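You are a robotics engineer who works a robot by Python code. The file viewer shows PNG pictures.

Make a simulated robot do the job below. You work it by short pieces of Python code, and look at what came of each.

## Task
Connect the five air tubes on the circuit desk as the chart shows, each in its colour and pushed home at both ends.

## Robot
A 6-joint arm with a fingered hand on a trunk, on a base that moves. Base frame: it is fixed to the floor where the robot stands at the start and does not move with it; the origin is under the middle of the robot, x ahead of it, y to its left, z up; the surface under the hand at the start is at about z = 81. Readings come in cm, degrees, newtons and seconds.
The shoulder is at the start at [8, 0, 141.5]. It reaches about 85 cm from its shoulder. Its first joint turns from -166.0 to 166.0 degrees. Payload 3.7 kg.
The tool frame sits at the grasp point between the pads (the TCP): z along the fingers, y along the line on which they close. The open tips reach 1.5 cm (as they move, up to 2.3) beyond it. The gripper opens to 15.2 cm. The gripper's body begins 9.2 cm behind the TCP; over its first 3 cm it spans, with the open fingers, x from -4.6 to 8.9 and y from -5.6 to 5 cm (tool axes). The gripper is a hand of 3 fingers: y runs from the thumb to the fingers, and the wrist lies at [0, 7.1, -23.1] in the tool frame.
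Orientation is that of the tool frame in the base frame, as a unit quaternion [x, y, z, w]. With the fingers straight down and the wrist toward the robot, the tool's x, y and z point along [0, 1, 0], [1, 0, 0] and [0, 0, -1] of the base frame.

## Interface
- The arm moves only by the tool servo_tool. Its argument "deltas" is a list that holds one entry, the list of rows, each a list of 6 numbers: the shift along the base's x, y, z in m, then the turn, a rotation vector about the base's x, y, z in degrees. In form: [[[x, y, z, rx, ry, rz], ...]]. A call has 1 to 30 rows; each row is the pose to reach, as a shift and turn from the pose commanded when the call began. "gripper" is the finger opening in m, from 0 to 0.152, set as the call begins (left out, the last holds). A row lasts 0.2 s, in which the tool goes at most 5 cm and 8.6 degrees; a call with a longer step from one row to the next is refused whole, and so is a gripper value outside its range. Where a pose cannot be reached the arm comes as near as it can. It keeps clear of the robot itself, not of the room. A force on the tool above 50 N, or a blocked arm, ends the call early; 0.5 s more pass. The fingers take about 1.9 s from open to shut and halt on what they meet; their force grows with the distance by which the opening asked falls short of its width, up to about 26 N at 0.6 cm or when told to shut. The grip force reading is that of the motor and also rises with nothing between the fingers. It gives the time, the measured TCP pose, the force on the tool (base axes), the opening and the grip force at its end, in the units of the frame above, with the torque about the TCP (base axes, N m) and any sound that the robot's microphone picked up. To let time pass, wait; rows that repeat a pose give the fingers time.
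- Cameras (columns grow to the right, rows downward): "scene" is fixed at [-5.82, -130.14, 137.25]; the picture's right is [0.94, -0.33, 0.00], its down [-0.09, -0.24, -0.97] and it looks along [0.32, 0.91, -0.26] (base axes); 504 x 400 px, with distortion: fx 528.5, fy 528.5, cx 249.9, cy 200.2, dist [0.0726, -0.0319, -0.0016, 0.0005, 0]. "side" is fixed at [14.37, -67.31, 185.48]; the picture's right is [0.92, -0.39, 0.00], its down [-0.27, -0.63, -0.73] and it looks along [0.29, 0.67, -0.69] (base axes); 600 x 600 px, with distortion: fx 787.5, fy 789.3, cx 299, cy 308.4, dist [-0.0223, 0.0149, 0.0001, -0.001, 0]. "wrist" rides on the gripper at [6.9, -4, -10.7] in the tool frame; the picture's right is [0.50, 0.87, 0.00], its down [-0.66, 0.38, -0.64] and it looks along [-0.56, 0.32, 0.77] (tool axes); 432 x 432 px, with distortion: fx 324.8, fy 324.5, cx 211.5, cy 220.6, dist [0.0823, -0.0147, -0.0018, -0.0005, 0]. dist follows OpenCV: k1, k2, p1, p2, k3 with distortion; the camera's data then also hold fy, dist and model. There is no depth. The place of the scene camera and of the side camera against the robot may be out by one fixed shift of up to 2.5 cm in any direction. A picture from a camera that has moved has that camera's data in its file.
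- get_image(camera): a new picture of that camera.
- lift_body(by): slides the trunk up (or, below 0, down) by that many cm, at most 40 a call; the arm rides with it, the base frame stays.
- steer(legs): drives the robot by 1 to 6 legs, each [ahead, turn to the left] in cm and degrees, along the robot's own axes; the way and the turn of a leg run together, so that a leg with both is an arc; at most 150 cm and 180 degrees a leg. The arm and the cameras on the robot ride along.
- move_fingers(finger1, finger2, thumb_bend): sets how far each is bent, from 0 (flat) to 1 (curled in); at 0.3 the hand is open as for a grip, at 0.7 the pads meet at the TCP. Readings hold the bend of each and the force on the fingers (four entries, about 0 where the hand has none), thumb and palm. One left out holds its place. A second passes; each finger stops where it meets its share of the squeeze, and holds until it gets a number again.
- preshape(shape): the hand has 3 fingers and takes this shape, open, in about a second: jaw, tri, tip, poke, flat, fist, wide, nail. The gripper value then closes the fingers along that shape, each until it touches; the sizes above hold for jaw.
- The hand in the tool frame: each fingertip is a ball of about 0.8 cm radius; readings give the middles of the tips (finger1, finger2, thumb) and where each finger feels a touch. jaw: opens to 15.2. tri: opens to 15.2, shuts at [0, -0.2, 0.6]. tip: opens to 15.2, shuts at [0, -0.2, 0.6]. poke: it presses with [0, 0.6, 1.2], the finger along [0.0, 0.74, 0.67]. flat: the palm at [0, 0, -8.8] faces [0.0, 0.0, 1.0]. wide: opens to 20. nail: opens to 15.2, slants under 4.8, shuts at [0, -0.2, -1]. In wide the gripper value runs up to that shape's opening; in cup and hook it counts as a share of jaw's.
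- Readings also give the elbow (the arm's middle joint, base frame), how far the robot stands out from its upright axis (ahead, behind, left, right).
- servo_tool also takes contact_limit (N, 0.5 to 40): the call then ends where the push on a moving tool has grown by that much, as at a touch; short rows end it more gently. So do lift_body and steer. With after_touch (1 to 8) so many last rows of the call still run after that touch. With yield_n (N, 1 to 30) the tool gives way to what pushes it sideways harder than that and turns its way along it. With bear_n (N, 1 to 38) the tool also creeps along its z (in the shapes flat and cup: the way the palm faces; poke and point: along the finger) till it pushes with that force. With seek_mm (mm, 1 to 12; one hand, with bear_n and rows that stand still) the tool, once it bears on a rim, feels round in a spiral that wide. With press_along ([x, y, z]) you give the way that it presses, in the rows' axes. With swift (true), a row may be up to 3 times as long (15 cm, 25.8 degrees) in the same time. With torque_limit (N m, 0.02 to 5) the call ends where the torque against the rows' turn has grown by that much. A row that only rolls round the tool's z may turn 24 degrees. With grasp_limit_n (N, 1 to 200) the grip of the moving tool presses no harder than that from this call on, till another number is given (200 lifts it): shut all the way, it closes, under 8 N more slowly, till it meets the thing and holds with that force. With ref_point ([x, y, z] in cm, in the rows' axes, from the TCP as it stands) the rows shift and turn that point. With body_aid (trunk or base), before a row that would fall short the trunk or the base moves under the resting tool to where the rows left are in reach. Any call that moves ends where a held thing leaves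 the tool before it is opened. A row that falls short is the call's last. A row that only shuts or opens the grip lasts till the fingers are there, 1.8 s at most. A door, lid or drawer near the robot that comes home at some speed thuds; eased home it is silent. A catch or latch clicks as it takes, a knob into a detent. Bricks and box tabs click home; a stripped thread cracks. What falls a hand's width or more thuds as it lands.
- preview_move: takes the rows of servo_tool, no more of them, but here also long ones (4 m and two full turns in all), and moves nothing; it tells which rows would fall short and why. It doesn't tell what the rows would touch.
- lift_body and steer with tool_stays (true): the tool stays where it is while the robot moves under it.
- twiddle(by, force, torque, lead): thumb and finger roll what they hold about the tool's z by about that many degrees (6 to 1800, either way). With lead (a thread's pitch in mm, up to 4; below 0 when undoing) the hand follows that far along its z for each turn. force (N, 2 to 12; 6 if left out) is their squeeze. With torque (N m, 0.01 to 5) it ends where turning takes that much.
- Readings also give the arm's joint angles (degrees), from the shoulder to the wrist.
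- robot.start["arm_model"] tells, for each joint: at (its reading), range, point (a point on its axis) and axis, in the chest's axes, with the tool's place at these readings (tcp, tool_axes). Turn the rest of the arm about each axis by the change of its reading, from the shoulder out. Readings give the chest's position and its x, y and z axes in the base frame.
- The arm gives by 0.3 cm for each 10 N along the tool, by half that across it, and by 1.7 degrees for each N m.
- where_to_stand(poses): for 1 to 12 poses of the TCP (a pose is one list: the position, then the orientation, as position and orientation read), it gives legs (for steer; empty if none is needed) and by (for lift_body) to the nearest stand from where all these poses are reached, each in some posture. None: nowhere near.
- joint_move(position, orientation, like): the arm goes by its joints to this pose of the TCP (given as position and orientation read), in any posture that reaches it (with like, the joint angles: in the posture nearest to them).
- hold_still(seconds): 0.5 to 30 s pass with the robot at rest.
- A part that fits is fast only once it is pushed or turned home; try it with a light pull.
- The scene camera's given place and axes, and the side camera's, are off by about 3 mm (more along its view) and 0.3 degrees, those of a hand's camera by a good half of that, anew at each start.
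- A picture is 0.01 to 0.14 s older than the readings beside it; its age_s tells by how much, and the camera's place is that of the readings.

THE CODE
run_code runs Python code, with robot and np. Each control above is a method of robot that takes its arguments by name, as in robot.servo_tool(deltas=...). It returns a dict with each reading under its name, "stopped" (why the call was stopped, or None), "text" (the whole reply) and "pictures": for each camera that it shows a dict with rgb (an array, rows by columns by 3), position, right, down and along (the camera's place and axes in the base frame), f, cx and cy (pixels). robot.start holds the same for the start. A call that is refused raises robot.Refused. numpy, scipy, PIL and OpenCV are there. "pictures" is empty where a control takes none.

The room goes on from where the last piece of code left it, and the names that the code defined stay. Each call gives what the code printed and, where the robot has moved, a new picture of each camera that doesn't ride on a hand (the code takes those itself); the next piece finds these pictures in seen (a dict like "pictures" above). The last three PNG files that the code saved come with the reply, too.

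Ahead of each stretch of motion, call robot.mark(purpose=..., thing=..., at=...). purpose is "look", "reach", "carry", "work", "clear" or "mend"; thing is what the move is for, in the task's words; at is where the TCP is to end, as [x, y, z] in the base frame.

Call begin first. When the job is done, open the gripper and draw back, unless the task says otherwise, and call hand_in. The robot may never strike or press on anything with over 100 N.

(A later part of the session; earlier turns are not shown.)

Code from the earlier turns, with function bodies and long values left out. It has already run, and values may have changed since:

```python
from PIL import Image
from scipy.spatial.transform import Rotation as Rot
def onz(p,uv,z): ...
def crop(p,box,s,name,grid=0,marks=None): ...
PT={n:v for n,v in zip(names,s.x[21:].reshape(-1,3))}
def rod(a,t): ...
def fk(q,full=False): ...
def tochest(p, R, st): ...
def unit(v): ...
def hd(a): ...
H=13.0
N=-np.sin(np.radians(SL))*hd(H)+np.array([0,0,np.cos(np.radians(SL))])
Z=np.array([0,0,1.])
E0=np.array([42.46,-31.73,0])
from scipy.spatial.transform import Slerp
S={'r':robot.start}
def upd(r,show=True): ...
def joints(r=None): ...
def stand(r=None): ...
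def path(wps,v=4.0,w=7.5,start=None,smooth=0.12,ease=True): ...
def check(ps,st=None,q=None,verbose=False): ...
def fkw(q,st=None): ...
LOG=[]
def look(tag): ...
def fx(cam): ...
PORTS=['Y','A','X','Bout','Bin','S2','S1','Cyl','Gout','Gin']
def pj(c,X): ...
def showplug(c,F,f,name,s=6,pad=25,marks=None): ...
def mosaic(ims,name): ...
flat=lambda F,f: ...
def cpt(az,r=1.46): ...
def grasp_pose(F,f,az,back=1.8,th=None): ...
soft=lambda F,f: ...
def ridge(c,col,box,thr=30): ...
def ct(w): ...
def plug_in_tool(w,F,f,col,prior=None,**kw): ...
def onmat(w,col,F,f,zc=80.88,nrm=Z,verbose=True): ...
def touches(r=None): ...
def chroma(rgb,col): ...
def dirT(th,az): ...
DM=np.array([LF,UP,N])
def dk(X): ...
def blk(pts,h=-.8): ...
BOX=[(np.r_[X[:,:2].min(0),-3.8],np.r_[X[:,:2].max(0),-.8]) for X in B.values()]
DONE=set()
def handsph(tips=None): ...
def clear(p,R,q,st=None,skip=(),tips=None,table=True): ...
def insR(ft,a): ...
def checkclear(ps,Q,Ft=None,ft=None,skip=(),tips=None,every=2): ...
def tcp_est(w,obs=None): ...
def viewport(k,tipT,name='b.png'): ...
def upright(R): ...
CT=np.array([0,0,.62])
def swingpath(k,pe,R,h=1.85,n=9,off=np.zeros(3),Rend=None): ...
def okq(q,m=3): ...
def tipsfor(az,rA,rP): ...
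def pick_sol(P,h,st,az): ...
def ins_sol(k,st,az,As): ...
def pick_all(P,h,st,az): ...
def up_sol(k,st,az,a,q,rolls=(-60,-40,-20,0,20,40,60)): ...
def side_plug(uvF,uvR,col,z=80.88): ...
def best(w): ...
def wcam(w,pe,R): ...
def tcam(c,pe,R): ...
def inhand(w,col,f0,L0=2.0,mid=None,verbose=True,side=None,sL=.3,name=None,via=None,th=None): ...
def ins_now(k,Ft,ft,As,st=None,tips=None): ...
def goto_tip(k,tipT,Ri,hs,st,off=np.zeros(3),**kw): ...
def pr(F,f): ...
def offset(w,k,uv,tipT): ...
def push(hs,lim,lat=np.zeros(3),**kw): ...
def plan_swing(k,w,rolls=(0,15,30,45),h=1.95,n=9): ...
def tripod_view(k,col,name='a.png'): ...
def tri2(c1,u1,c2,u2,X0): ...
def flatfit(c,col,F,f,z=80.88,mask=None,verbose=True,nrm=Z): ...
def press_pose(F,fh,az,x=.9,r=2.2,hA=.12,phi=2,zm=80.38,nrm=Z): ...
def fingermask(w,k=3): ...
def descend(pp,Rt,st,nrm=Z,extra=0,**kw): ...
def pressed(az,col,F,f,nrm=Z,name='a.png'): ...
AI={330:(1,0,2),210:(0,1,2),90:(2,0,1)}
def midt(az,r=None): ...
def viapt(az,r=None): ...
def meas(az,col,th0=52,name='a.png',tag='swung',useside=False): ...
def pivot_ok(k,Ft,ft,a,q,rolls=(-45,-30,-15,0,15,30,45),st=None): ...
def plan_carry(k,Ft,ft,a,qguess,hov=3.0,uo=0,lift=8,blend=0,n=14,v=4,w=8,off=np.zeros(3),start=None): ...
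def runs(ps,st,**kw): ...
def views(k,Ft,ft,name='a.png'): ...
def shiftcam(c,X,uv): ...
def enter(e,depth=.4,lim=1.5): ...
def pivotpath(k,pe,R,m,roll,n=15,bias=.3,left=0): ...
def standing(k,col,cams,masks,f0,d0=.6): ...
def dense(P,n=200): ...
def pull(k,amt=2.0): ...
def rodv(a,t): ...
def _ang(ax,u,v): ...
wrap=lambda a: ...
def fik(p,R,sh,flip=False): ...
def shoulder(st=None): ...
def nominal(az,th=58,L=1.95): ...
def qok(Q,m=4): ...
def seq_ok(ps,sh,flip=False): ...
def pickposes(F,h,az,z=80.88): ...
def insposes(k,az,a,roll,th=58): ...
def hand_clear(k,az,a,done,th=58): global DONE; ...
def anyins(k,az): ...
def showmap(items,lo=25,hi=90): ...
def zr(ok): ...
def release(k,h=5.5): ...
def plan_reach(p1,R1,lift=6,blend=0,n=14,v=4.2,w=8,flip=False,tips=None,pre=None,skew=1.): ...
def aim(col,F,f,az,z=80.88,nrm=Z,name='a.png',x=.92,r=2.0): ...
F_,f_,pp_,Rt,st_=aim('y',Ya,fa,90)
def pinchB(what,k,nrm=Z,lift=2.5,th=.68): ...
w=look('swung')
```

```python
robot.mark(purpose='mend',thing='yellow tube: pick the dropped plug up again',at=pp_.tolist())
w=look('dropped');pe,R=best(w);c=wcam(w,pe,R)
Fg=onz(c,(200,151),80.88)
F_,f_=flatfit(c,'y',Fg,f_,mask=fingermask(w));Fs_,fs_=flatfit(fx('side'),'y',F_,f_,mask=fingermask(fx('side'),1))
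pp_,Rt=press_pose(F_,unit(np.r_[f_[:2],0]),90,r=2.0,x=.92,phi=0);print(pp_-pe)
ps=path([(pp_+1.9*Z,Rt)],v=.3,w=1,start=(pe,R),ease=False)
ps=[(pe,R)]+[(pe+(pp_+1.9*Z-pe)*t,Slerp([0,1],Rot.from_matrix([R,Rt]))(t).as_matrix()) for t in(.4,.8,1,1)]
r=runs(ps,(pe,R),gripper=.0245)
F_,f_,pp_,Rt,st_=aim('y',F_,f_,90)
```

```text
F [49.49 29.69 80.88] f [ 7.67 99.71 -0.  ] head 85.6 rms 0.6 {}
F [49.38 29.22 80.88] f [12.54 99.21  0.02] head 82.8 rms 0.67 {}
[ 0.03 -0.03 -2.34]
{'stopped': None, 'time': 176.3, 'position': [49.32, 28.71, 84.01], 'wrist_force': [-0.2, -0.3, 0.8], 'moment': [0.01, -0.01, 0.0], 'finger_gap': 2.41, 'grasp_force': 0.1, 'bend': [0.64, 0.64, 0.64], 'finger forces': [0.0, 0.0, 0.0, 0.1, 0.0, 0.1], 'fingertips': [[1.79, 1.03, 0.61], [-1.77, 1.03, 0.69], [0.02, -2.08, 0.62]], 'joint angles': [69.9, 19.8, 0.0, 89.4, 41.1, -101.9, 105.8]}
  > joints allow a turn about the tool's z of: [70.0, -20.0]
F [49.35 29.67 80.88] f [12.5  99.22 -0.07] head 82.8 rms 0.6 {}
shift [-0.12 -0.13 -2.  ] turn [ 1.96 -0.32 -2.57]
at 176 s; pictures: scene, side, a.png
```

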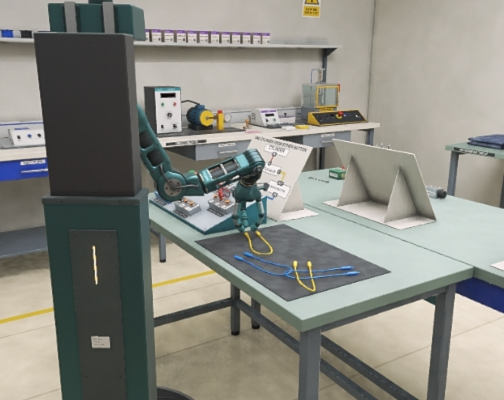

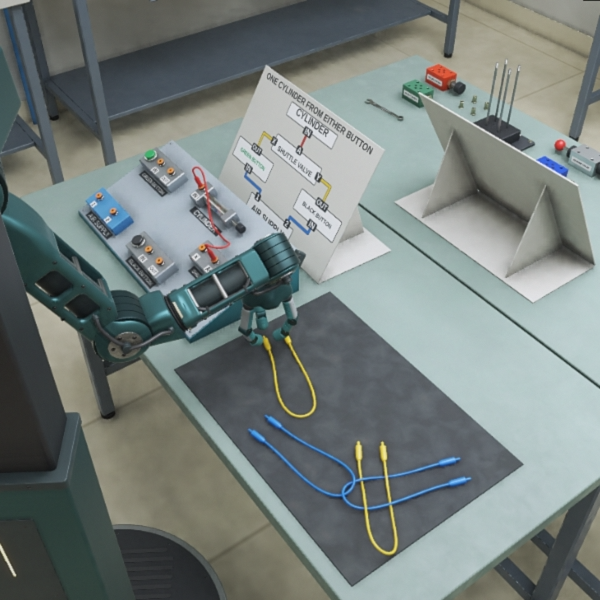

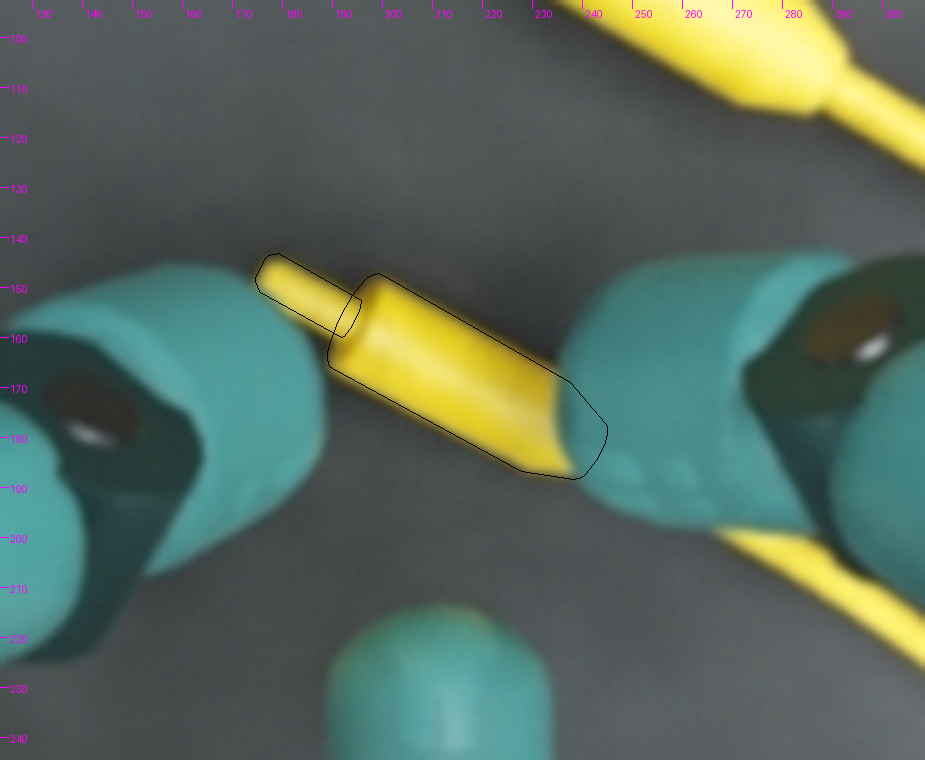

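```python
def aim(col,F,f,az,z=80.88,nrm=Z,name='a.png',x=.9,r=None,phi=0):
    w=look('hover');pe,R=best(w);c=wcam(w,pe,R);F,f=flatfit(c,col,F,f,z,fingermask(w),nrm=nrm);f=unit(f-(f@nrm)*nrm)
    r=r or np.linalg.norm(np.array(w['tips'])[AI[az][0]][:2])
    pp,Rt=press_pose(F,f,az,x=x,r=r,zm=z-.5,nrm=nrm,phi=phi);print('shift',pp-pe,'turn',np.degrees(Rot.from_matrix(Rt@R.T).as_rotvec()))
    if name: showplug(c,F,f,name,5,50)
    return F,f,pp,Rt,(pe,R)
F_,f_,pp_,Rt,st_=aim('y',F_,f_,90,name=None)
r=descend(pp_,Rt,st_)
pressed(90,'y',F_,f_)
```

```text
F [49.35 29.67 80.88] f [12.57 99.21 -0.07] head 82.8 rms 0.6 {}
shift [-0.13 -0.2  -1.93] turn [-0.03 -0.11 -2.61]
{'stopped': "stopped in row 7: the force on the tool changed by as much as was asked; the commanded pose now lies on the row's line, as far along as the tool got", 'time': 178.3, 'position': [49.27, 28.51, 82.02], 'wrist_force': [0.6, 1.2, 2.2], 'moment': [0.07, 0.03, -0.01], 'finger_gap': 2.43, 'grasp_force': 0.1, 'bend': [0.64, 0.64, 0.64], 'finger forces': [0.1, 0.0, 0.0, 0.0, 2.2, 0.0], 'fingertips': [[1.79, 1.03, 0.61], [-1.77, 1.03, 0.69], [0.0, -2.15, 0.56]], 'joint angles': [70.1, 18.3, 0.0, 87.2, 40.2, -97.6, 104.6]}
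  > touch: [-, -, [-0.1, -1.79, 1.21]]
  > joints allow a turn about the tool's z of: [60.0, -30.0]
  > stopped in row 7: the force on the tool changed by as much as was asked; the commanded pose now lies on the row's line, as far along as the tool got
moved 0.09 -0.11 yaw 3.3
  ahead -2.26 left -1.77 h 0.94
  ahead -2.28 left 1.79 h 0.84
  ahead 0.91 left 0.04 h 0.98
at 179 s; pictures: scene, side, a.png
```

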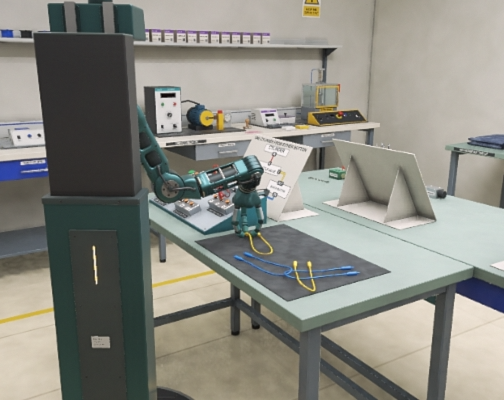

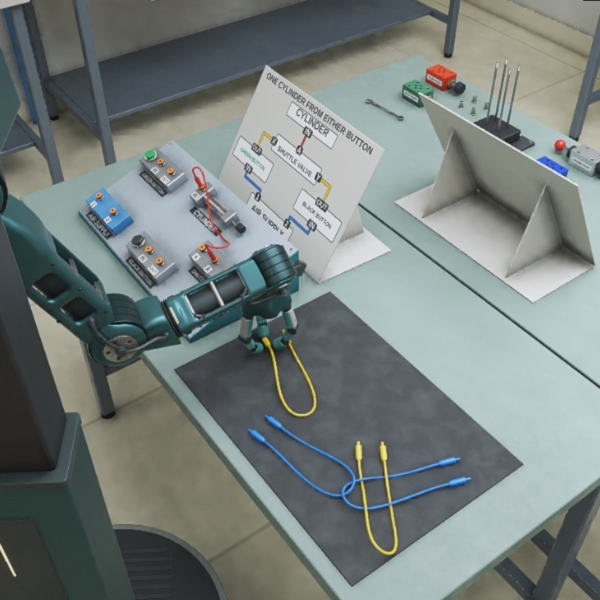

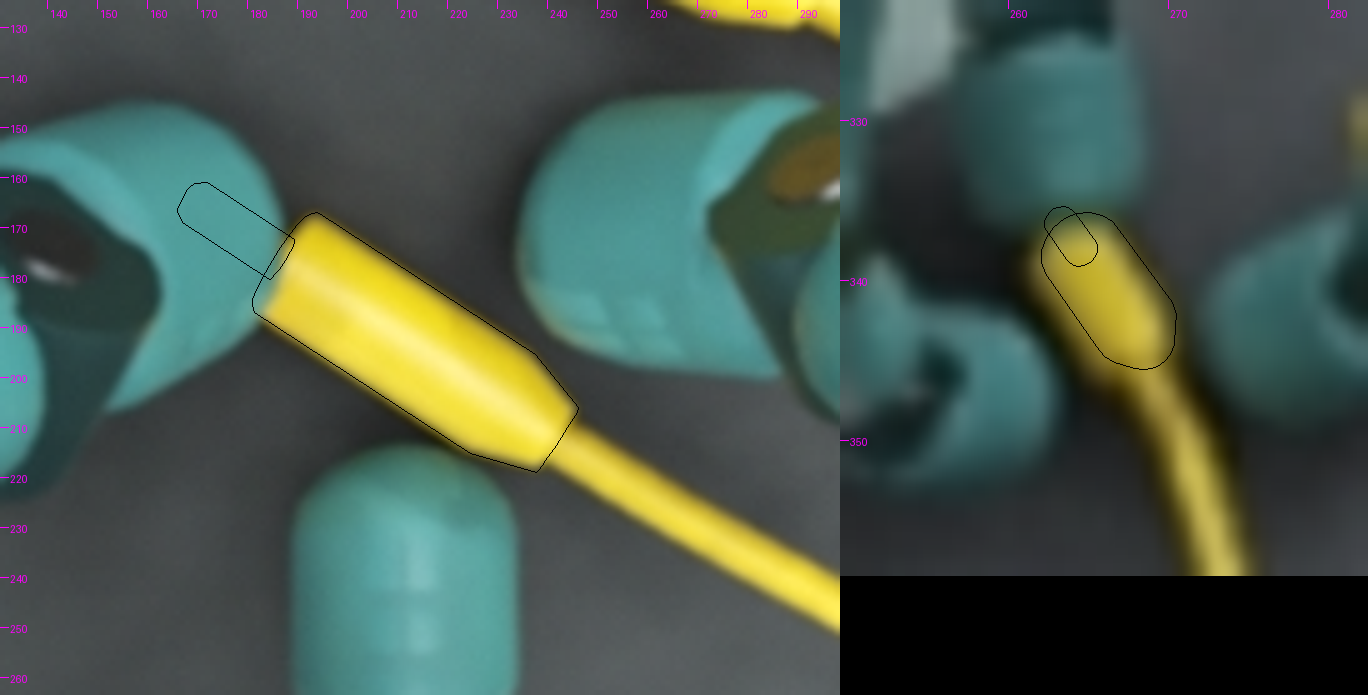

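```python
def pinch(nums,what,k,nrm=Z,lift=2.5):
    r=upd(robot.move_fingers(**nums));ims=[crop(look('pinched'),(150,120,290,260),5,None,10)];ff=np.array(r['finger forces'])
    if (ff>2).sum()>=2:
        robot.mark(purpose='carry',thing=what,at=(PT[k]+2.5*N).tolist())
        r=upd(robot.servo_tool(deltas=[[[*(h*lift*nrm/100).tolist(),0,0,0] for h in(.16,.48,.8,1)]]));ims.append(crop(look('lifted'),(150,120,290,260),5,None,10))
    mosaic(ims,'b.png');return r
r=pinch(dict(finger1=.683,finger2=.722),'yellow tube to shuttle valve X','X')
```

```text
{'stopped': None, 'time': 179.8, 'position': [49.26, 28.48, 82.07], 'wrist_force': [-0.4, -0.3, 1.5], 'moment': [0.07, 0.01, 0.02], 'finger_gap': 1.51, 'grasp_force': 7.6, 'bend': [0.67, 0.68, 0.64], 'finger forces': [6.8, 7.1, 0.0, 0.1, 1.8, 0.1], 'fingertips': [[1.23, 0.69, 0.69], [-1.06, 0.54, 0.66], [0.0, -2.15, 0.56]], 'joint angles': [70.0, 18.3, 0.0, 87.3, 40.2, -97.7, 104.7]}
  > mean force: [0.06, 0.39, 1.85]
  > touch: [[0.59, 0.73, 0.61], [-0.38, 0.65, 0.65], [-0.23, -1.72, 1.21]]
{'stopped': None, 'time': 181.0, 'position': [49.17, 28.59, 84.53], 'wrist_force': [-0.3, 0.1, -0.4], 'moment': [-0.01, 0.01, 0.03], 'finger_gap': 1.58, 'grasp_force': 7.4, 'bend': [0.66, 0.69, 0.64], 'finger forces': [7.1, 6.9, 0.0, 0.0, 0.6, 0.0], 'fingertips': [[1.27, 0.65, 0.66], [-0.9, 0.51, 0.6], [0.0, -2.15, 0.56]], 'joint angles': [70.0, 18.8, 0.0, 92.0, 40.7, -101.6, 108.2]}
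  > touch: [[0.71, 0.77, 0.65], [-0.3, 0.55, 0.59], [0.16, -1.45, 0.95]]
  > joints allow a turn about the tool's z of: [60.0, -20.0]
at 181 s; pictures: scene, side, b.png
```

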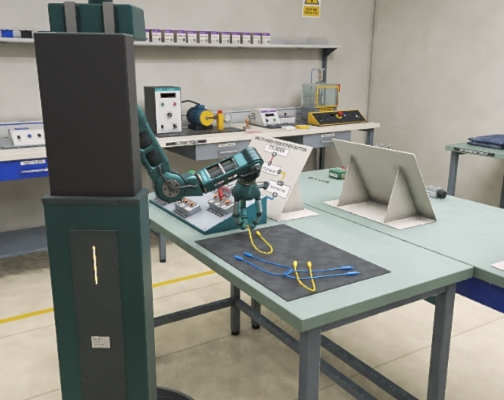

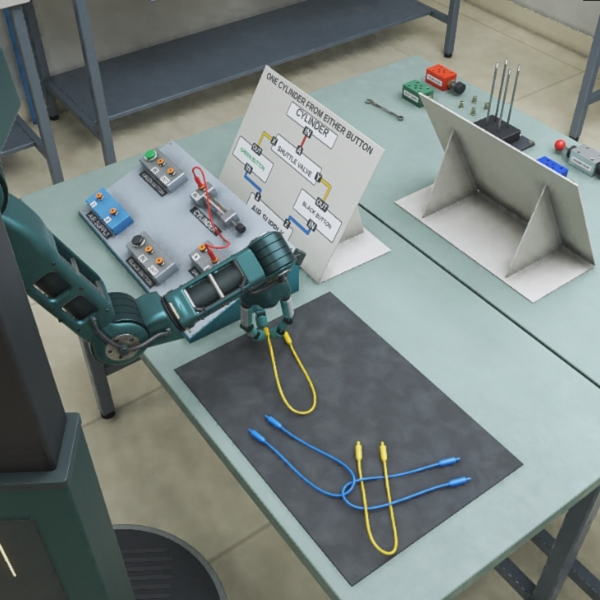

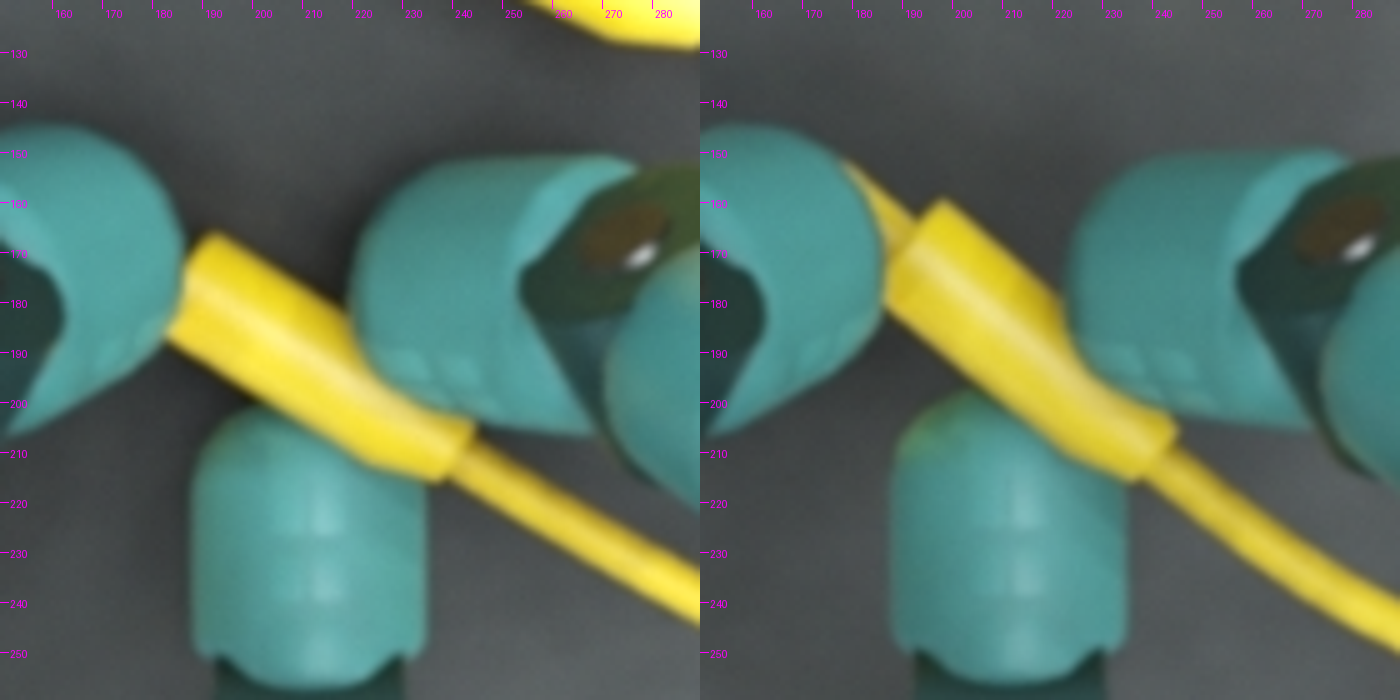

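```python
r=upd(robot.move_fingers(thumb_bend=.68))
w=look('swung');crop(w,(150,120,290,260),5,'b.png',10)
```

```text
{'stopped': None, 'time': 182.6, 'position': [49.18, 28.59, 84.56], 'wrist_force': [0.1, -0.8, -0.2], 'moment': [0.01, 0.01, 0.01], 'finger_gap': 1.15, 'grasp_force': 4.2, 'bend': [0.65, 0.7, 0.67], 'finger forces': [3.9, 3.9, 0.0, 0.0, 0.1, 0.0], 'fingertips': [[1.48, 0.85, 0.82], [-0.84, 0.41, 0.58], [-0.02, -1.36, 0.6]], 'joint angles': [69.9, 18.9, 0.0, 92.0, 40.7, -101.6, 108.3]}
  > mean force: [0.02, -0.11, -0.28]
  > touch: [[0.77, 0.69, 0.7], [-0.09, 0.58, 0.65], -]
at 183 s; pictures: scene, side, b.png
```

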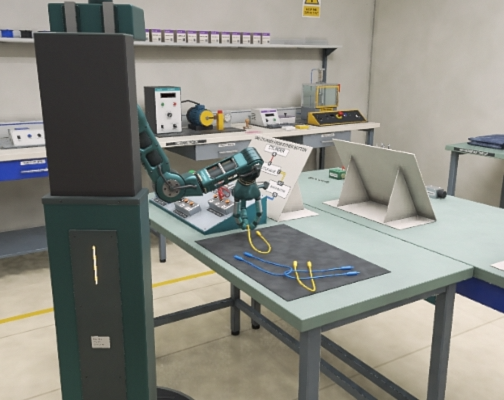

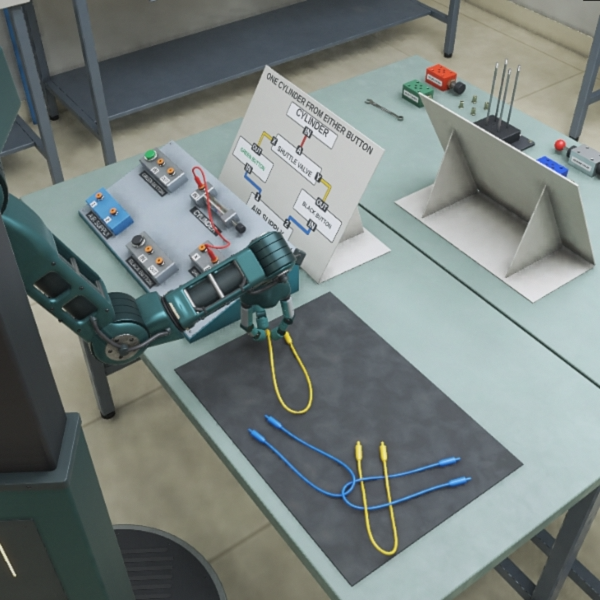

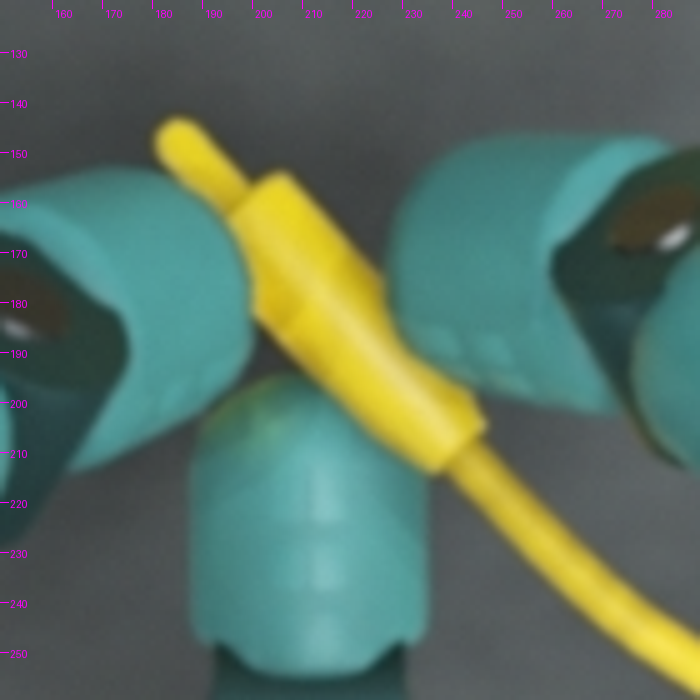

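```python
m=midt(90)
for th in(50,60,70): inhand(w,'y',dirT(th,280),1.9,m,th=th)
inhand(w,'y',dirT(60,280),1.9,m)
r=upd(robot.move_fingers(finger1=.70))
Ft,ft=meas(90,'y',58)
```

```text
F [ 0.5  -0.98  1.88] tip [ 0.56 -1.64  2.41] theta 51.1 az -84.9 L 2.02 off [-0.02  0.05  0.07]
F [ 0.63 -1.05  1.6 ] tip [ 0.76 -1.77  2.02] theta 60.1 az -79.8 L 1.94 off [0.01 0.03 0.04]
F [ 0.77 -1.11  1.32] tip [ 0.97 -1.88  1.62] theta 69.6 az -75.4 L 1.91 off [0.02 0.01 0.02]
F [ 0.65 -1.06  1.56] tip [ 0.79 -1.79  1.97] theta 61.6 az -79.1 L 1.94 off [0.01 0.02 0.03]
{'stopped': None, 'time': 183.7, 'position': [49.18, 28.59, 84.56], 'wrist_force': [-0.4, -0.2, -0.5], 'moment': [0.01, -0.04, -0.02], 'finger_gap': 0.86, 'grasp_force': 6.1, 'bend': [0.65, 0.7, 0.68], 'finger forces': [5.5, 4.9, 0.1, 0.1, 0.8, 0.0], 'fingertips': [[1.34, 0.83, 0.89], [-0.85, 0.46, 0.67], [0.02, -1.18, 0.58]], 'joint angles': [69.9, 18.9, 0.0, 92.0, 40.7, -101.6, 108.3]}
  > mean force: [0.01, -0.25, 0.0]
  > touch: [[0.8, 0.68, 0.82], [-0.17, 0.57, 0.71], [0.29, -0.71, 1.19]]
mid [0.32 0.62 0.76] via [ 0.44 -0.45  1.53]
F [ 0.48 -0.98  1.81] tip [ 0.56 -1.68  2.28] theta 56.1 az -83.0 L 1.92 off [0.03 0.02 0.03]
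at 184 s; pictures: scene, side, a.png
```

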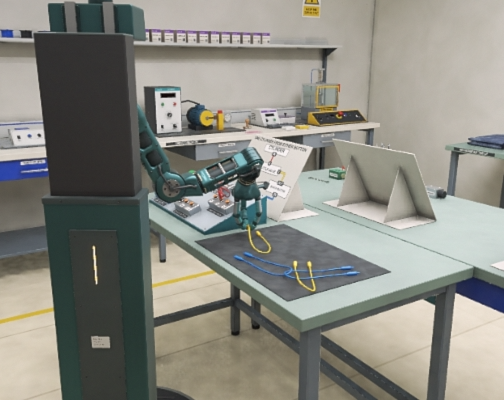

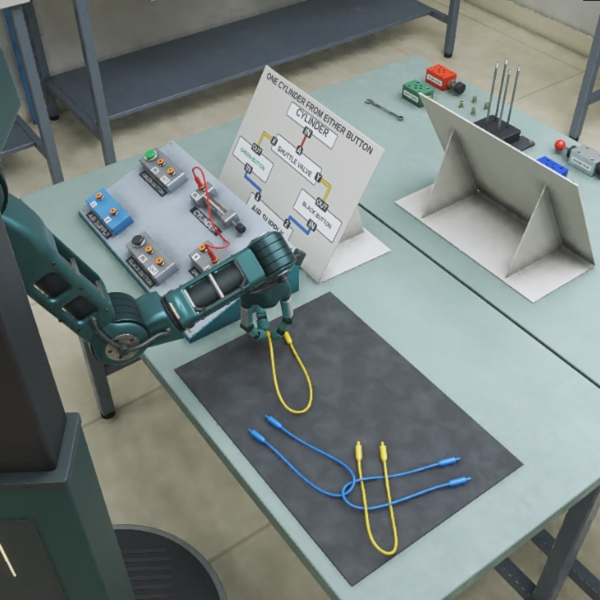

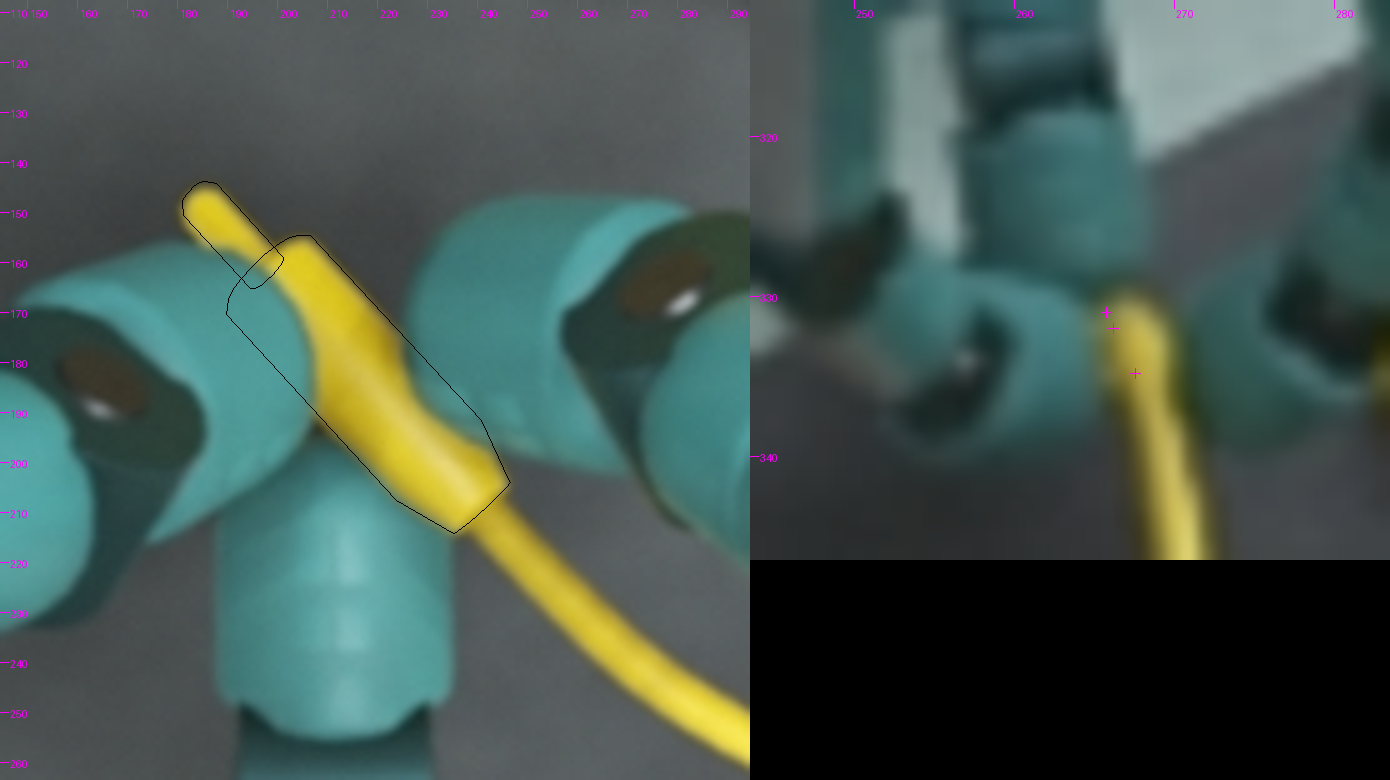

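```python
def options(k,Ft,ft,As,rolls=(-30,-15,0,15,30),flip=False):
    for a in As:
        Ri=insR(ft,a);p=PT[k]+.6*N-Ri@Ft;q=fik(p,Ri,shoulder(),flip)[0];q[0]=wrap(q[0]+stand()[2])
        if np.isnan(q).any(): print(a,'out of reach');continue
        pv=[]
        for ro in rolls:
            ok,Qs=seq_ok([(p+1.5*N,Ri),(p,Ri)]+pivotpath(k,p,Ri,Ft-1.95*ft,ro,n=7),shoulder()[None],flip)
            if ok[0]: pv.append((ro,Qs[-1][0,3:].round().astype(int).tolist()))
        print(a,q.round().astype(int),clear(p,Ri,q,skip=[k]),pv)
options('X',Ft,ft,[110,120,130,140,170])
a_=125
ps,Ri,ph,st_=plan_carry('X',Ft,ft,a_,joints()*.5+.5*np.array([30,40,50,-20,-80,100]),hov=1.3,lift=9,blend=.5,v=3.2,w=7)
```

```text
110 [   7   29   76  -28 -102  111] [(0.9, 'box3', 14), (1.9, 'box2', 18), (2.6, 'A', 7)] [(-30, [29, -91, 118]), (-15, [33, -101, 106]), (0, [35, -110, 95])]
120 [   6   24   82  -30 -102  102] [(0.9, 'box3', 14), (1.2, 'box2', 18), (2.1, 'Bout', 18)] [(-30, [32, -98, 110]), (-15, [35, -107, 99])]
130 [   5   19   87  -31 -101   92] [(0.8, 'box3', 15), (0.9, 'box2', 18), (1.1, 'Bout', 18)] [(-30, [34, -104, 102])]
140 [  4  15  93 -32 -99  83] [(0.6, 'Bout', 18), (0.8, 'box3', 15), (0.9, 'box2', 18)] []
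170 [  7   1 108 -31 -90  50] [(0.8, 'box3', 15), (1.4, 'A', 8), (1.4, 'box2', 18)] []
end q [   4.   22.   88.  -31. -105.   96.] 0.0009455788778652635
rows 15 worst 5.2 maxstep 6.0 min [   4.   19.   88.  -31. -115.   95.] max [  70.   27.  105.   41. -102.  113.] end [   4.   22.   88.  -31. -105.   96.]
clear [((0.6, 'A', 14), 11), ((1.1, 'A', 14), 10), ((1.3, 'A', 7), 12), ((1.8, 'X', 14), 14)]
tip over ports plane [[-11.1, -1.4, -6.5], [-7.3, 0.2, -1.3], [-3.1, 1.4, 2.6], [1.5, 1.7, 3.5], [6.8, 0.7, 2.0], [9.0, 0.0, 1.3]]
at 184 s; pictures: none, as the robot has not moved
```

```python
ARCH={'A':(.0,1.0),'Cyl':(-1,0)}
def clear2(p,R,q,tips,skip=(),pl=None,table=True):
    "like clear, with the tubes' arches and the held plug"
    st=stand();Cn,Rr=handsph(tips)
    if pl is not None: Cn=np.vstack([Cn,pl[0]+.8*pl[1]]);Rr=np.r_[Rr,.25]
    X=p+Cn@R.T;_,_,pts,_=fk(q,True);Rz=rod([0,0,1],np.radians(st[2]));pts=pts@Rz.T+[st[0],st[1],st[3]]
    el=pts[2];X=np.vstack([X,[pts[4]+(el-pts[4])*t for t in(.25,.5,.75,1)]]);Rr=np.r_[Rr,5,5,5,6];D=dk(X);out=[]
    for i,(lo,hi) in enumerate(BOX):
        d=np.linalg.norm(np.maximum(np.maximum(lo-D,D-hi),0),axis=1)-Rr;out.append((d.min(),'box%d'%i))
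    obj=[(k,dk(PT[k])[0][:2],.75,(4 if k in DONE else 0)) for k in PORTS if k not in skip]+[('gbtn',np.array([42,7.2]),1.6,.6),('bbtn',np.array([22.2,-8]),1.6,.6)]
    obj+=[('arch'+k,dk(PT[k])[0][:2]+1.5*np.array(v),1.6,6) for k,v in ARCH.items() if k not in skip]
    for k,c,r,h in obj:
        e=np.maximum(np.linalg.norm(D[:,:2]-c,axis=1)-r,0);out.append(((np.hypot(e,np.maximum(D[:,2]-h,0))-Rr).min(),k))
    if table: out.append(((np.hypot(np.maximum(-(X-E0)@hd(H),0),np.maximum(X[:,2]-80.4,0))-Rr).min(),'table'))
    c0=np.array([65.67,40.73,80.1]);cn=unit(np.cross(np.array([79.96,43.29,106.66])-c0,np.array([73.09,87.38,104.96])-np.array([79.96,43.29,106.66])));cn*=np.sign(-cn[0])
    out.append(((np.hypot(np.maximum((X-c0)@cn,0),np.maximum(39-X[:,1],0))-Rr).min(),'chart'))
    return min(out)
def jq(p,R,flip=False):
    q=fik(p,R,shoulder(),flip)[0];q[0]=wrap(q[0]+stand()[2]);return q
def arc(p1,R1,st=None,pl=None,skip=(),want=2.5,flip=False,v=3.8,w=7.5,tips=None,teth=None,B2=(0,6,12,18,24,30),B3=(-15,0,15,30),SK=(.6,.8,1,1.3,1.7),cost_fn=None):
    "joint-space move with a bump of shoulder and elbow, chosen for room and shortness"
    st=st or best(LOG[-1]);qa=jq(*st,flip=joints()[4]>0);qb=jq(p1,R1,flip);tips=tips or S['r']['fingertips'];T=np.linspace(0,1,15)[1:]
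    c0=clear2(*st,qa,tips,skip,pl)[0];c1=clear2(p1,R1,qb,tips,skip,pl)[0];res=[]
    for b2 in B2:
      for b3 in B3:
        for sk in(SK if b2 or b3 else(1,)):
            Qs=[qa+(qb-qa)*t+np.array([0,b2,b3,0,0,0])*np.sin(np.pi*t**sk) for t in T]
            if max(q[2] for q in Qs)>140 or min(q[2] for q in Qs)<15: continue
            W=[fkw(q) for q in Qs];P=np.array([st[0]]+[p for p,R in W]);ln=np.linalg.norm(np.diff(P,axis=0),axis=1).sum()
            cl=[clear2(p,R,q,tips,skip,pl) for (p,R),q in zip(W,Qs)]
            need=np.minimum(want,np.minimum(c0+.35*np.linalg.norm(P[1:]-P[0],axis=1),c1+.35*np.linalg.norm(P[1:]-P[-1],axis=1)))
            pen=np.maximum(need-np.array([c[0] for c in cl]),0).max()*40
            if teth is not None: pen+=max(0,np.linalg.norm(P-teth[0],axis=1).max()-teth[1])*20
            if cost_fn: pen+=cost_fn(P)
            res.append((ln+pen,ln,b2,b3,sk,W,cl))
    cost,ln,b2,b3,sk,W,cl=min(res,key=lambda x:x[0]);print('qa',qa.round(),'qb',qb.round(),'bump',b2,b3,sk,'len %.0f cost %.0f'%(ln,cost))
    print([(round(float(c),1),n) for c,n in cl]);W[-1]=(p1,R1)
    ps=path(W,v=v,w=w,start=st);check(ps);print(np.array([dk(p+R@CT)[0] for p,R in ps[::2]]).round().astype(int).tolist())
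    return ps,st
a_=122;Ri=insR(ft,a_);tipT=Ft+.96*ft;ph=PT['X']+1.2*N-Ri@tipT
ps,st_=arc(ph,Ri,pl=(Ft,ft),v=3.3,w=7)
```

```text
qa [  70.   19.   92.   41. -101.  108.] qb [   5.   23.   86.  -31. -105.   99.] bump 24 0 1.3 len 59 cost 59
[(2.8, 'table'), (3.1, 'box5'), (3.0, 'box5'), (3.0, 'box5'), (5.6, 'box5'), (9.2, 'box5'), (12.1, 'box5'), (13.5, 'archCyl'), (11.3, 'archCyl'), (8.3, 'archCyl'), (4.9, 'archCyl'), (3.3, 'archCyl'), (3.1, 'archCyl'), (1.0, 'X')]
rows 20 worst 0.0 maxstep 6.0 min [   5.   19.   86.  -31. -105.   99.] max [  70.   45.   92.   41. -102.  108.] end [   5.   23.   86.  -31. -105.   99.]
[[-13, -1, -5], [-11, 4, -4], [-8, 9, -1], [-5, 14, 2], [-2, 18, 6], [3, 20, 10], [8, 17, 11], [10, 11, 9], [10, 6, 6], [9, 1, 4]]
at 184 s; pictures: none, as the robot has not moved
```

```python
def posik(p,q,off=None):
    st=stand();pc,_=tochest(p,np.eye(3),st);q=np.array(q,float)
    for i in range(12):
        x,R,pts,ax=fk(q,True)
        if off is not None: x=x+R@off
        e=pc-x
        if np.linalg.norm(e)<.01: break
        J=np.cross(ax[:3],x-pts[:3]).T;dq=np.degrees(J.T@np.linalg.solve(J@J.T+.5*np.eye(3),e));q[:3]+=dq*min(1,20/np.abs(dq).max())
    return q,np.linalg.norm(e)
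def arc(p1,R1,st=None,pl=None,skip=(),want=2.5,flip=False,v=3.8,w=7.5,tips=None,teth=None,HS=(2,4,6,8,11),LS=(-8,-4,0,4),SK=(.7,1,1.4),WS=(1,),cost_fn=None,j5b=(0,)):
    "TCP on a bowed line, wrist joints turning evenly; chosen for room and shortness. LS: bow toward the chart (+) or the robot (-)"
    st=st or best(LOG[-1]);qa=jq(*st,flip=joints()[4]>0);qb=jq(p1,R1,flip);tips=tips or S['r']['fingertips'];T=np.linspace(0,1,15)[1:]
    c0=clear2(*st,qa,tips,skip,pl)[0];c1=clear2(p1,R1,qb,tips,skip,pl)[0];res=[]
    for hh in HS:
     for ll in LS:
      for sk in SK:
       for ws in WS:
        for jb in j5b:
            P=np.array([st[0]+(p1-st[0])*t+Z*hh*np.sin(np.pi*t**sk)+hd(13)*ll*np.sin(np.pi*t) for t in T]);Qs=[];q=qa.copy();bad=False
            for t,p in zip(T,P):
                q=q.copy();q[3:]=qa[3:]+(qb-qa)[3:]*t**ws;q[4]+=jb*np.sin(np.pi*t);q,e=posik(p,q);Qs.append(q)
                if e>.05 or not 15<q[2]<142: bad=True;break
            if bad or np.abs(Qs[-1]-qb).max()>2: continue
            W=[(p,fkw(q)[1]) for p,q in zip(P,Qs)];P=np.vstack([st[0],P]);ln=np.linalg.norm(np.diff(P,axis=0),axis=1).sum()
            cl=[clear2(p,R,q,tips,skip,pl) for (p,R),q in zip(W,Qs)]
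            need=np.minimum(want,np.minimum(c0+.3*np.linalg.norm(P[1:]-P[0],axis=1),c1+.3*np.linalg.norm(P[1:]-P[-1],axis=1)))
            pen=np.maximum(need-np.array([c[0] for c in cl]),0).max()*40+.05*abs(jb)+2*abs(np.log(ws))
            if teth is not None: pen+=max(0,np.linalg.norm(P-teth[0],axis=1).max()-teth[1])*20
            if cost_fn: pen+=cost_fn(P)
            res.append((ln+pen,ln,hh,ll,sk,ws,jb,W,cl))
    cost,ln,hh,ll,sk,ws,jb,W,cl=min(res,key=lambda x:x[0]);print('qa',qa.round(),'qb',qb.round(),'bow',hh,ll,sk,ws,jb,'len %.0f cost %.0f'%(ln,cost))
    print([(round(float(c),1),n) for c,n in cl]);W[-1]=(p1,R1)
    ps=path(W,v=v,w=w,start=st);check(ps);print(np.array([dk(p+R@CT)[0] for p,R in ps[::2]]).round().astype(int).tolist())
    return ps,st
ps,st_=arc(ph,Ri,pl=(Ft,ft),v=3.3,w=7,HS=(4,6,8,10,12))
```

```text
qa [  70.   19.   92.   41. -101.  108.] qb [   5.   23.   86.  -31. -105.   99.] bow 4 -8 1 1 0 len 31 cost 80
[(3.1, 'table'), (3.1, 'box3'), (3.3, 'box3'), (4.1, 'box5'), (4.2, 'box3'), (4.9, 'box3'), (5.5, 'box3'), (5.6, 'box3'), (4.6, 'archA'), (3.3, 'archA'), (2.1, 'archA'), (1.1, 'archA'), (1.2, 'archA'), (1.0, 'X')]
rows 15 worst 0.0 maxstep 10.0 min [   5.   -3.   86.  -31. -105.   99.] max [  70.   23.  135.   41. -102.  108.] end [   5.   23.   86.  -31. -105.   99.]
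[[-13, -2, -5], [-10, -4, -2], [-7, -6, 2], [-3, -7, 5], [1, -7, 6], [5, -4, 5], [8, -2, 4], [9, 0, 4]]
at 184 s; pictures: none, as the robot has not moved
```

```python
ps,st_=arc(ph,Ri,pl=(Ft,ft),v=3.0,w=6.5,HS=(5,6,7),LS=(-6,),SK=(1,1.4))
robot.mark(purpose='carry',thing='yellow tube to shuttle valve X',at=(ph-1.5*N).tolist())
r=runs(ps,st_,grasp_limit_n=30)
w,c,sd_,sc_=views('X',Ft,ft)
Image.fromarray(w['rgb']).resize((864,864),Image.BICUBIC).save('c.png')
```

```text
qa [  70.   19.   92.   41. -101.  108.] qb [   5.   23.   86.  -31. -105.   99.] bow 7 -6 1.4 1 0 len 31 cost 103
[(2.7, 'table'), (2.6, 'box3'), (2.6, 'box3'), (3.3, 'box3'), (3.3, 'box3'), (4.5, 'box3'), (5.2, 'archA'), (4.3, 'archA'), (3.1, 'archA'), (2.0, 'archA'), (1.3, 'archA'), (0.6, 'archA'), (0.8, 'archA'), (1.0, 'X')]
rows 17 worst 0.0 maxstep 8.0 min [   5.   -0.   86.  -31. -105.   99.] max [  70.   23.  137.   41. -102.  108.] end [   5.   23.   86.  -31. -105.   99.]
[[-13, -2, -5], [-11, -3, -3], [-8, -4, 1], [-5, -5, 5], [-1, -4, 8], [4, -3, 8], [6, -2, 6], [8, -1, 5], [9, 0, 4]]
{'stopped': None, 'time': 187.5, 'position': [42.4, 50.14, 93.01], 'wrist_force': [-0.1, -0.1, -0.6], 'moment': [-0.03, 0.01, -0.03], 'finger_gap': 1.05, 'grasp_force': 5.5, 'bend': [0.65, 0.7, 0.67], 'finger forces': [5.5, 5.5, 0.1, 0.1, 0.2, 0.0], 'fingertips': [[1.34, 0.83, 0.89], [-0.85, 0.46, 0.67], [-0.07, -1.28, 0.58]], 'joint angles': [5.0, 23.3, 0.0, 85.8, -30.4, -104.8, 98.8]}
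  > touch: [[0.86, 0.65, 0.75], [-0.17, 0.63, 0.62], -]
  > joints allow a turn about the tool's z of: [70.0, -20.0]
tip-port (a,b,h) [0.   0.09 1.2 ] dir [ 0. -0. -1.]
[[183.4, 146.2], [197.8, 162.0], [164.0, 128.0]]
[[199.9, 242.9], [198.0, 239.9], [201.8, 246.9]]
[[213.9, 192.5], [213.1, 190.2], [214.7, 195.4]]
at 188 s; pictures: scene, side, a.png, c.png
```

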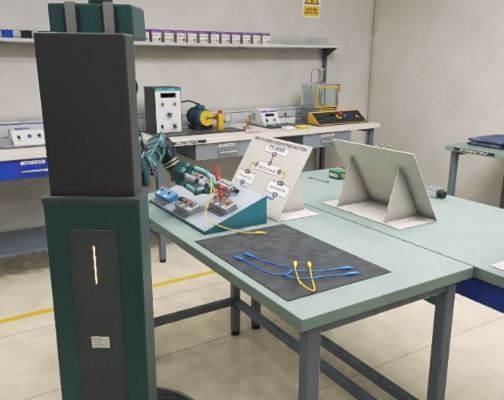

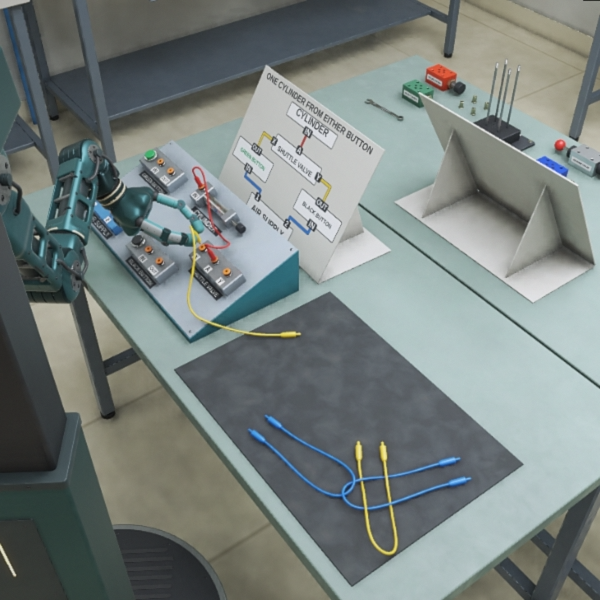

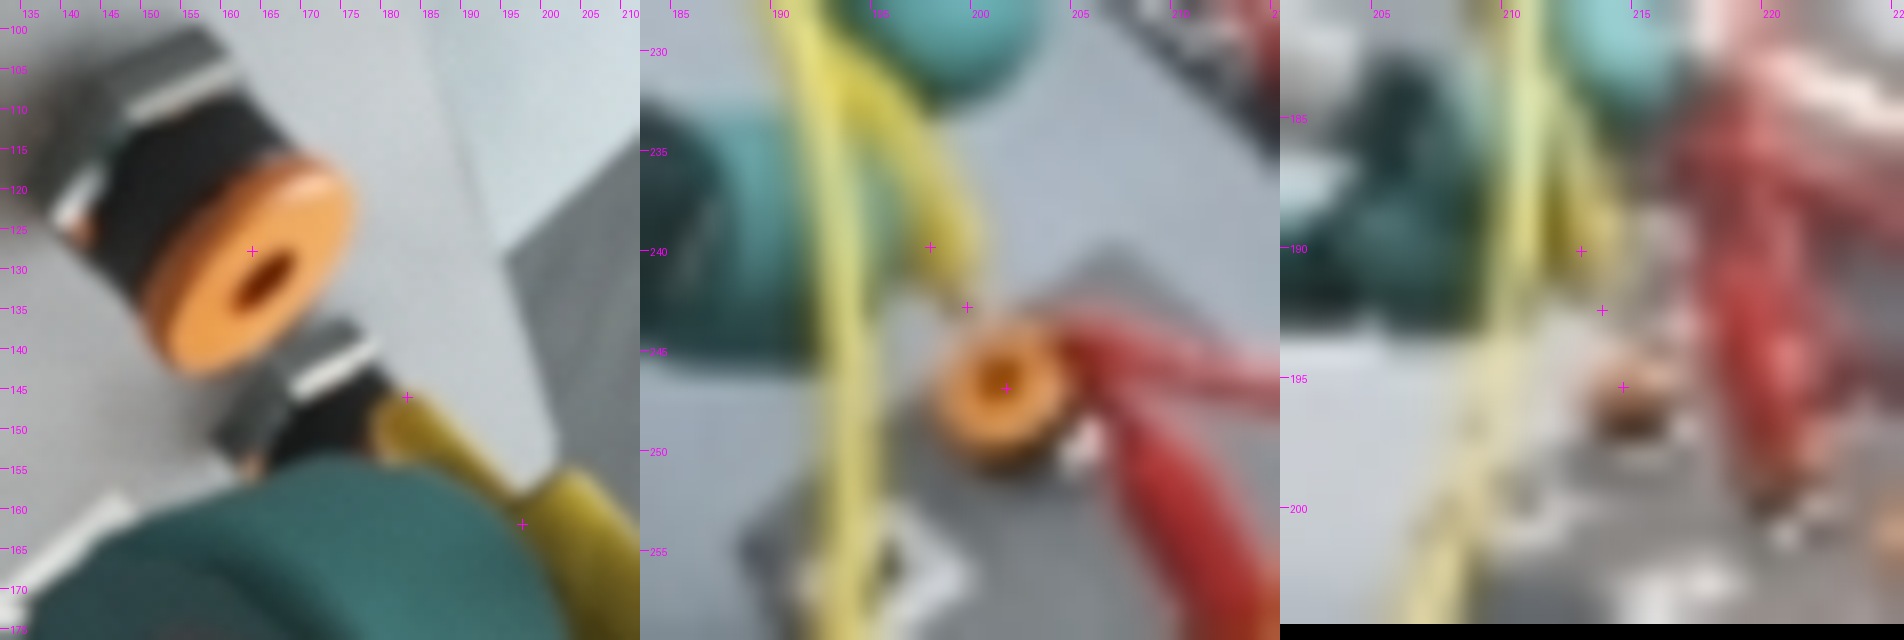

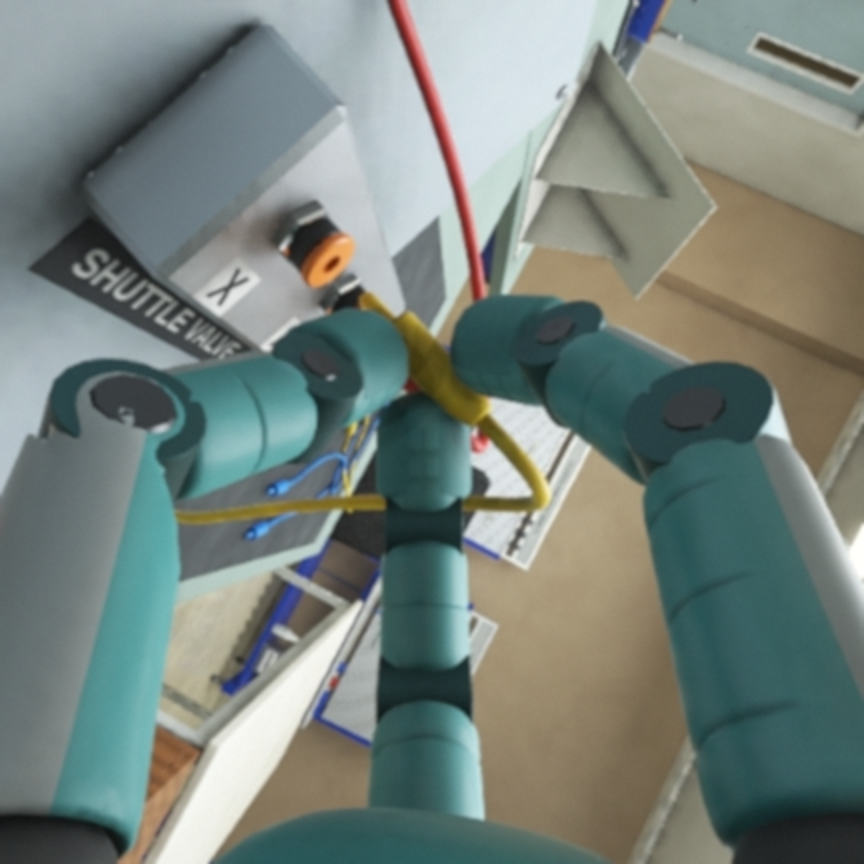

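```python
def align(k,col,az,uvw,uvs,ft0,tipw=None,tips_=None,th=None,name='a.png'):
    "nose against hole; uvw/uvs: hole in the wrist/side picture; tipw/tips_: nose's end there"
    w=LOG[-1];m=midt(az);Ft,ft=inhand(w,col,ft0,1.95,m,th=th);tipT=Ft+.96*ft
    e,x,R=offset(w,k,uvw,tipT);c=wcam(w,x,R);s2=shiftcam(sd_,PT[k],uvs) if uvs is not None else sd_
    print('model tip: wrist',pj(c,x+R@tipT),'side',pj(s2,x+R@tipT))
    if tipw is not None and tips_ is not None:
        X,res=tri2(c,tipw,s2,tips_,x+R@tipT);print('two-view tip-port',(X-PT[k])@DM.T,res)
    u=pj(s2,x+R@tipT)[0].astype(int)
    mosaic([showplug(ct(w),Ft,ft,None,7,15),showplug(tcam(s2,x,R),Ft,ft,None,28,5),crop(sd_,(u[0]-8,u[1]-10,u[0]+8,u[1]+8),36,None,2)],name)
    return Ft,ft,e,x,R
Ft,ft,e,x,R=align('X','y',90,(165.5,131.5),(201.5,246.7),ft,(181,147),(199.6,243.4))
```

```text
F [ 0.4  -1.03  1.78] tip [ 0.46 -1.74  2.24] theta 56.7 az -85.0 L 1.99 off [0.1  0.01 0.  ]
tip-port [0.06 0.01 1.05] (readings only [-0.01 -0.04  1.18] )
model tip: wrist [[180.98 147.94]] side [[199.4  243.25]]
two-view tip-port [0.03 0.04 1.01] [-0.05  0.03  0.09 -0.1 ]
at 188 s; pictures: a.png
```

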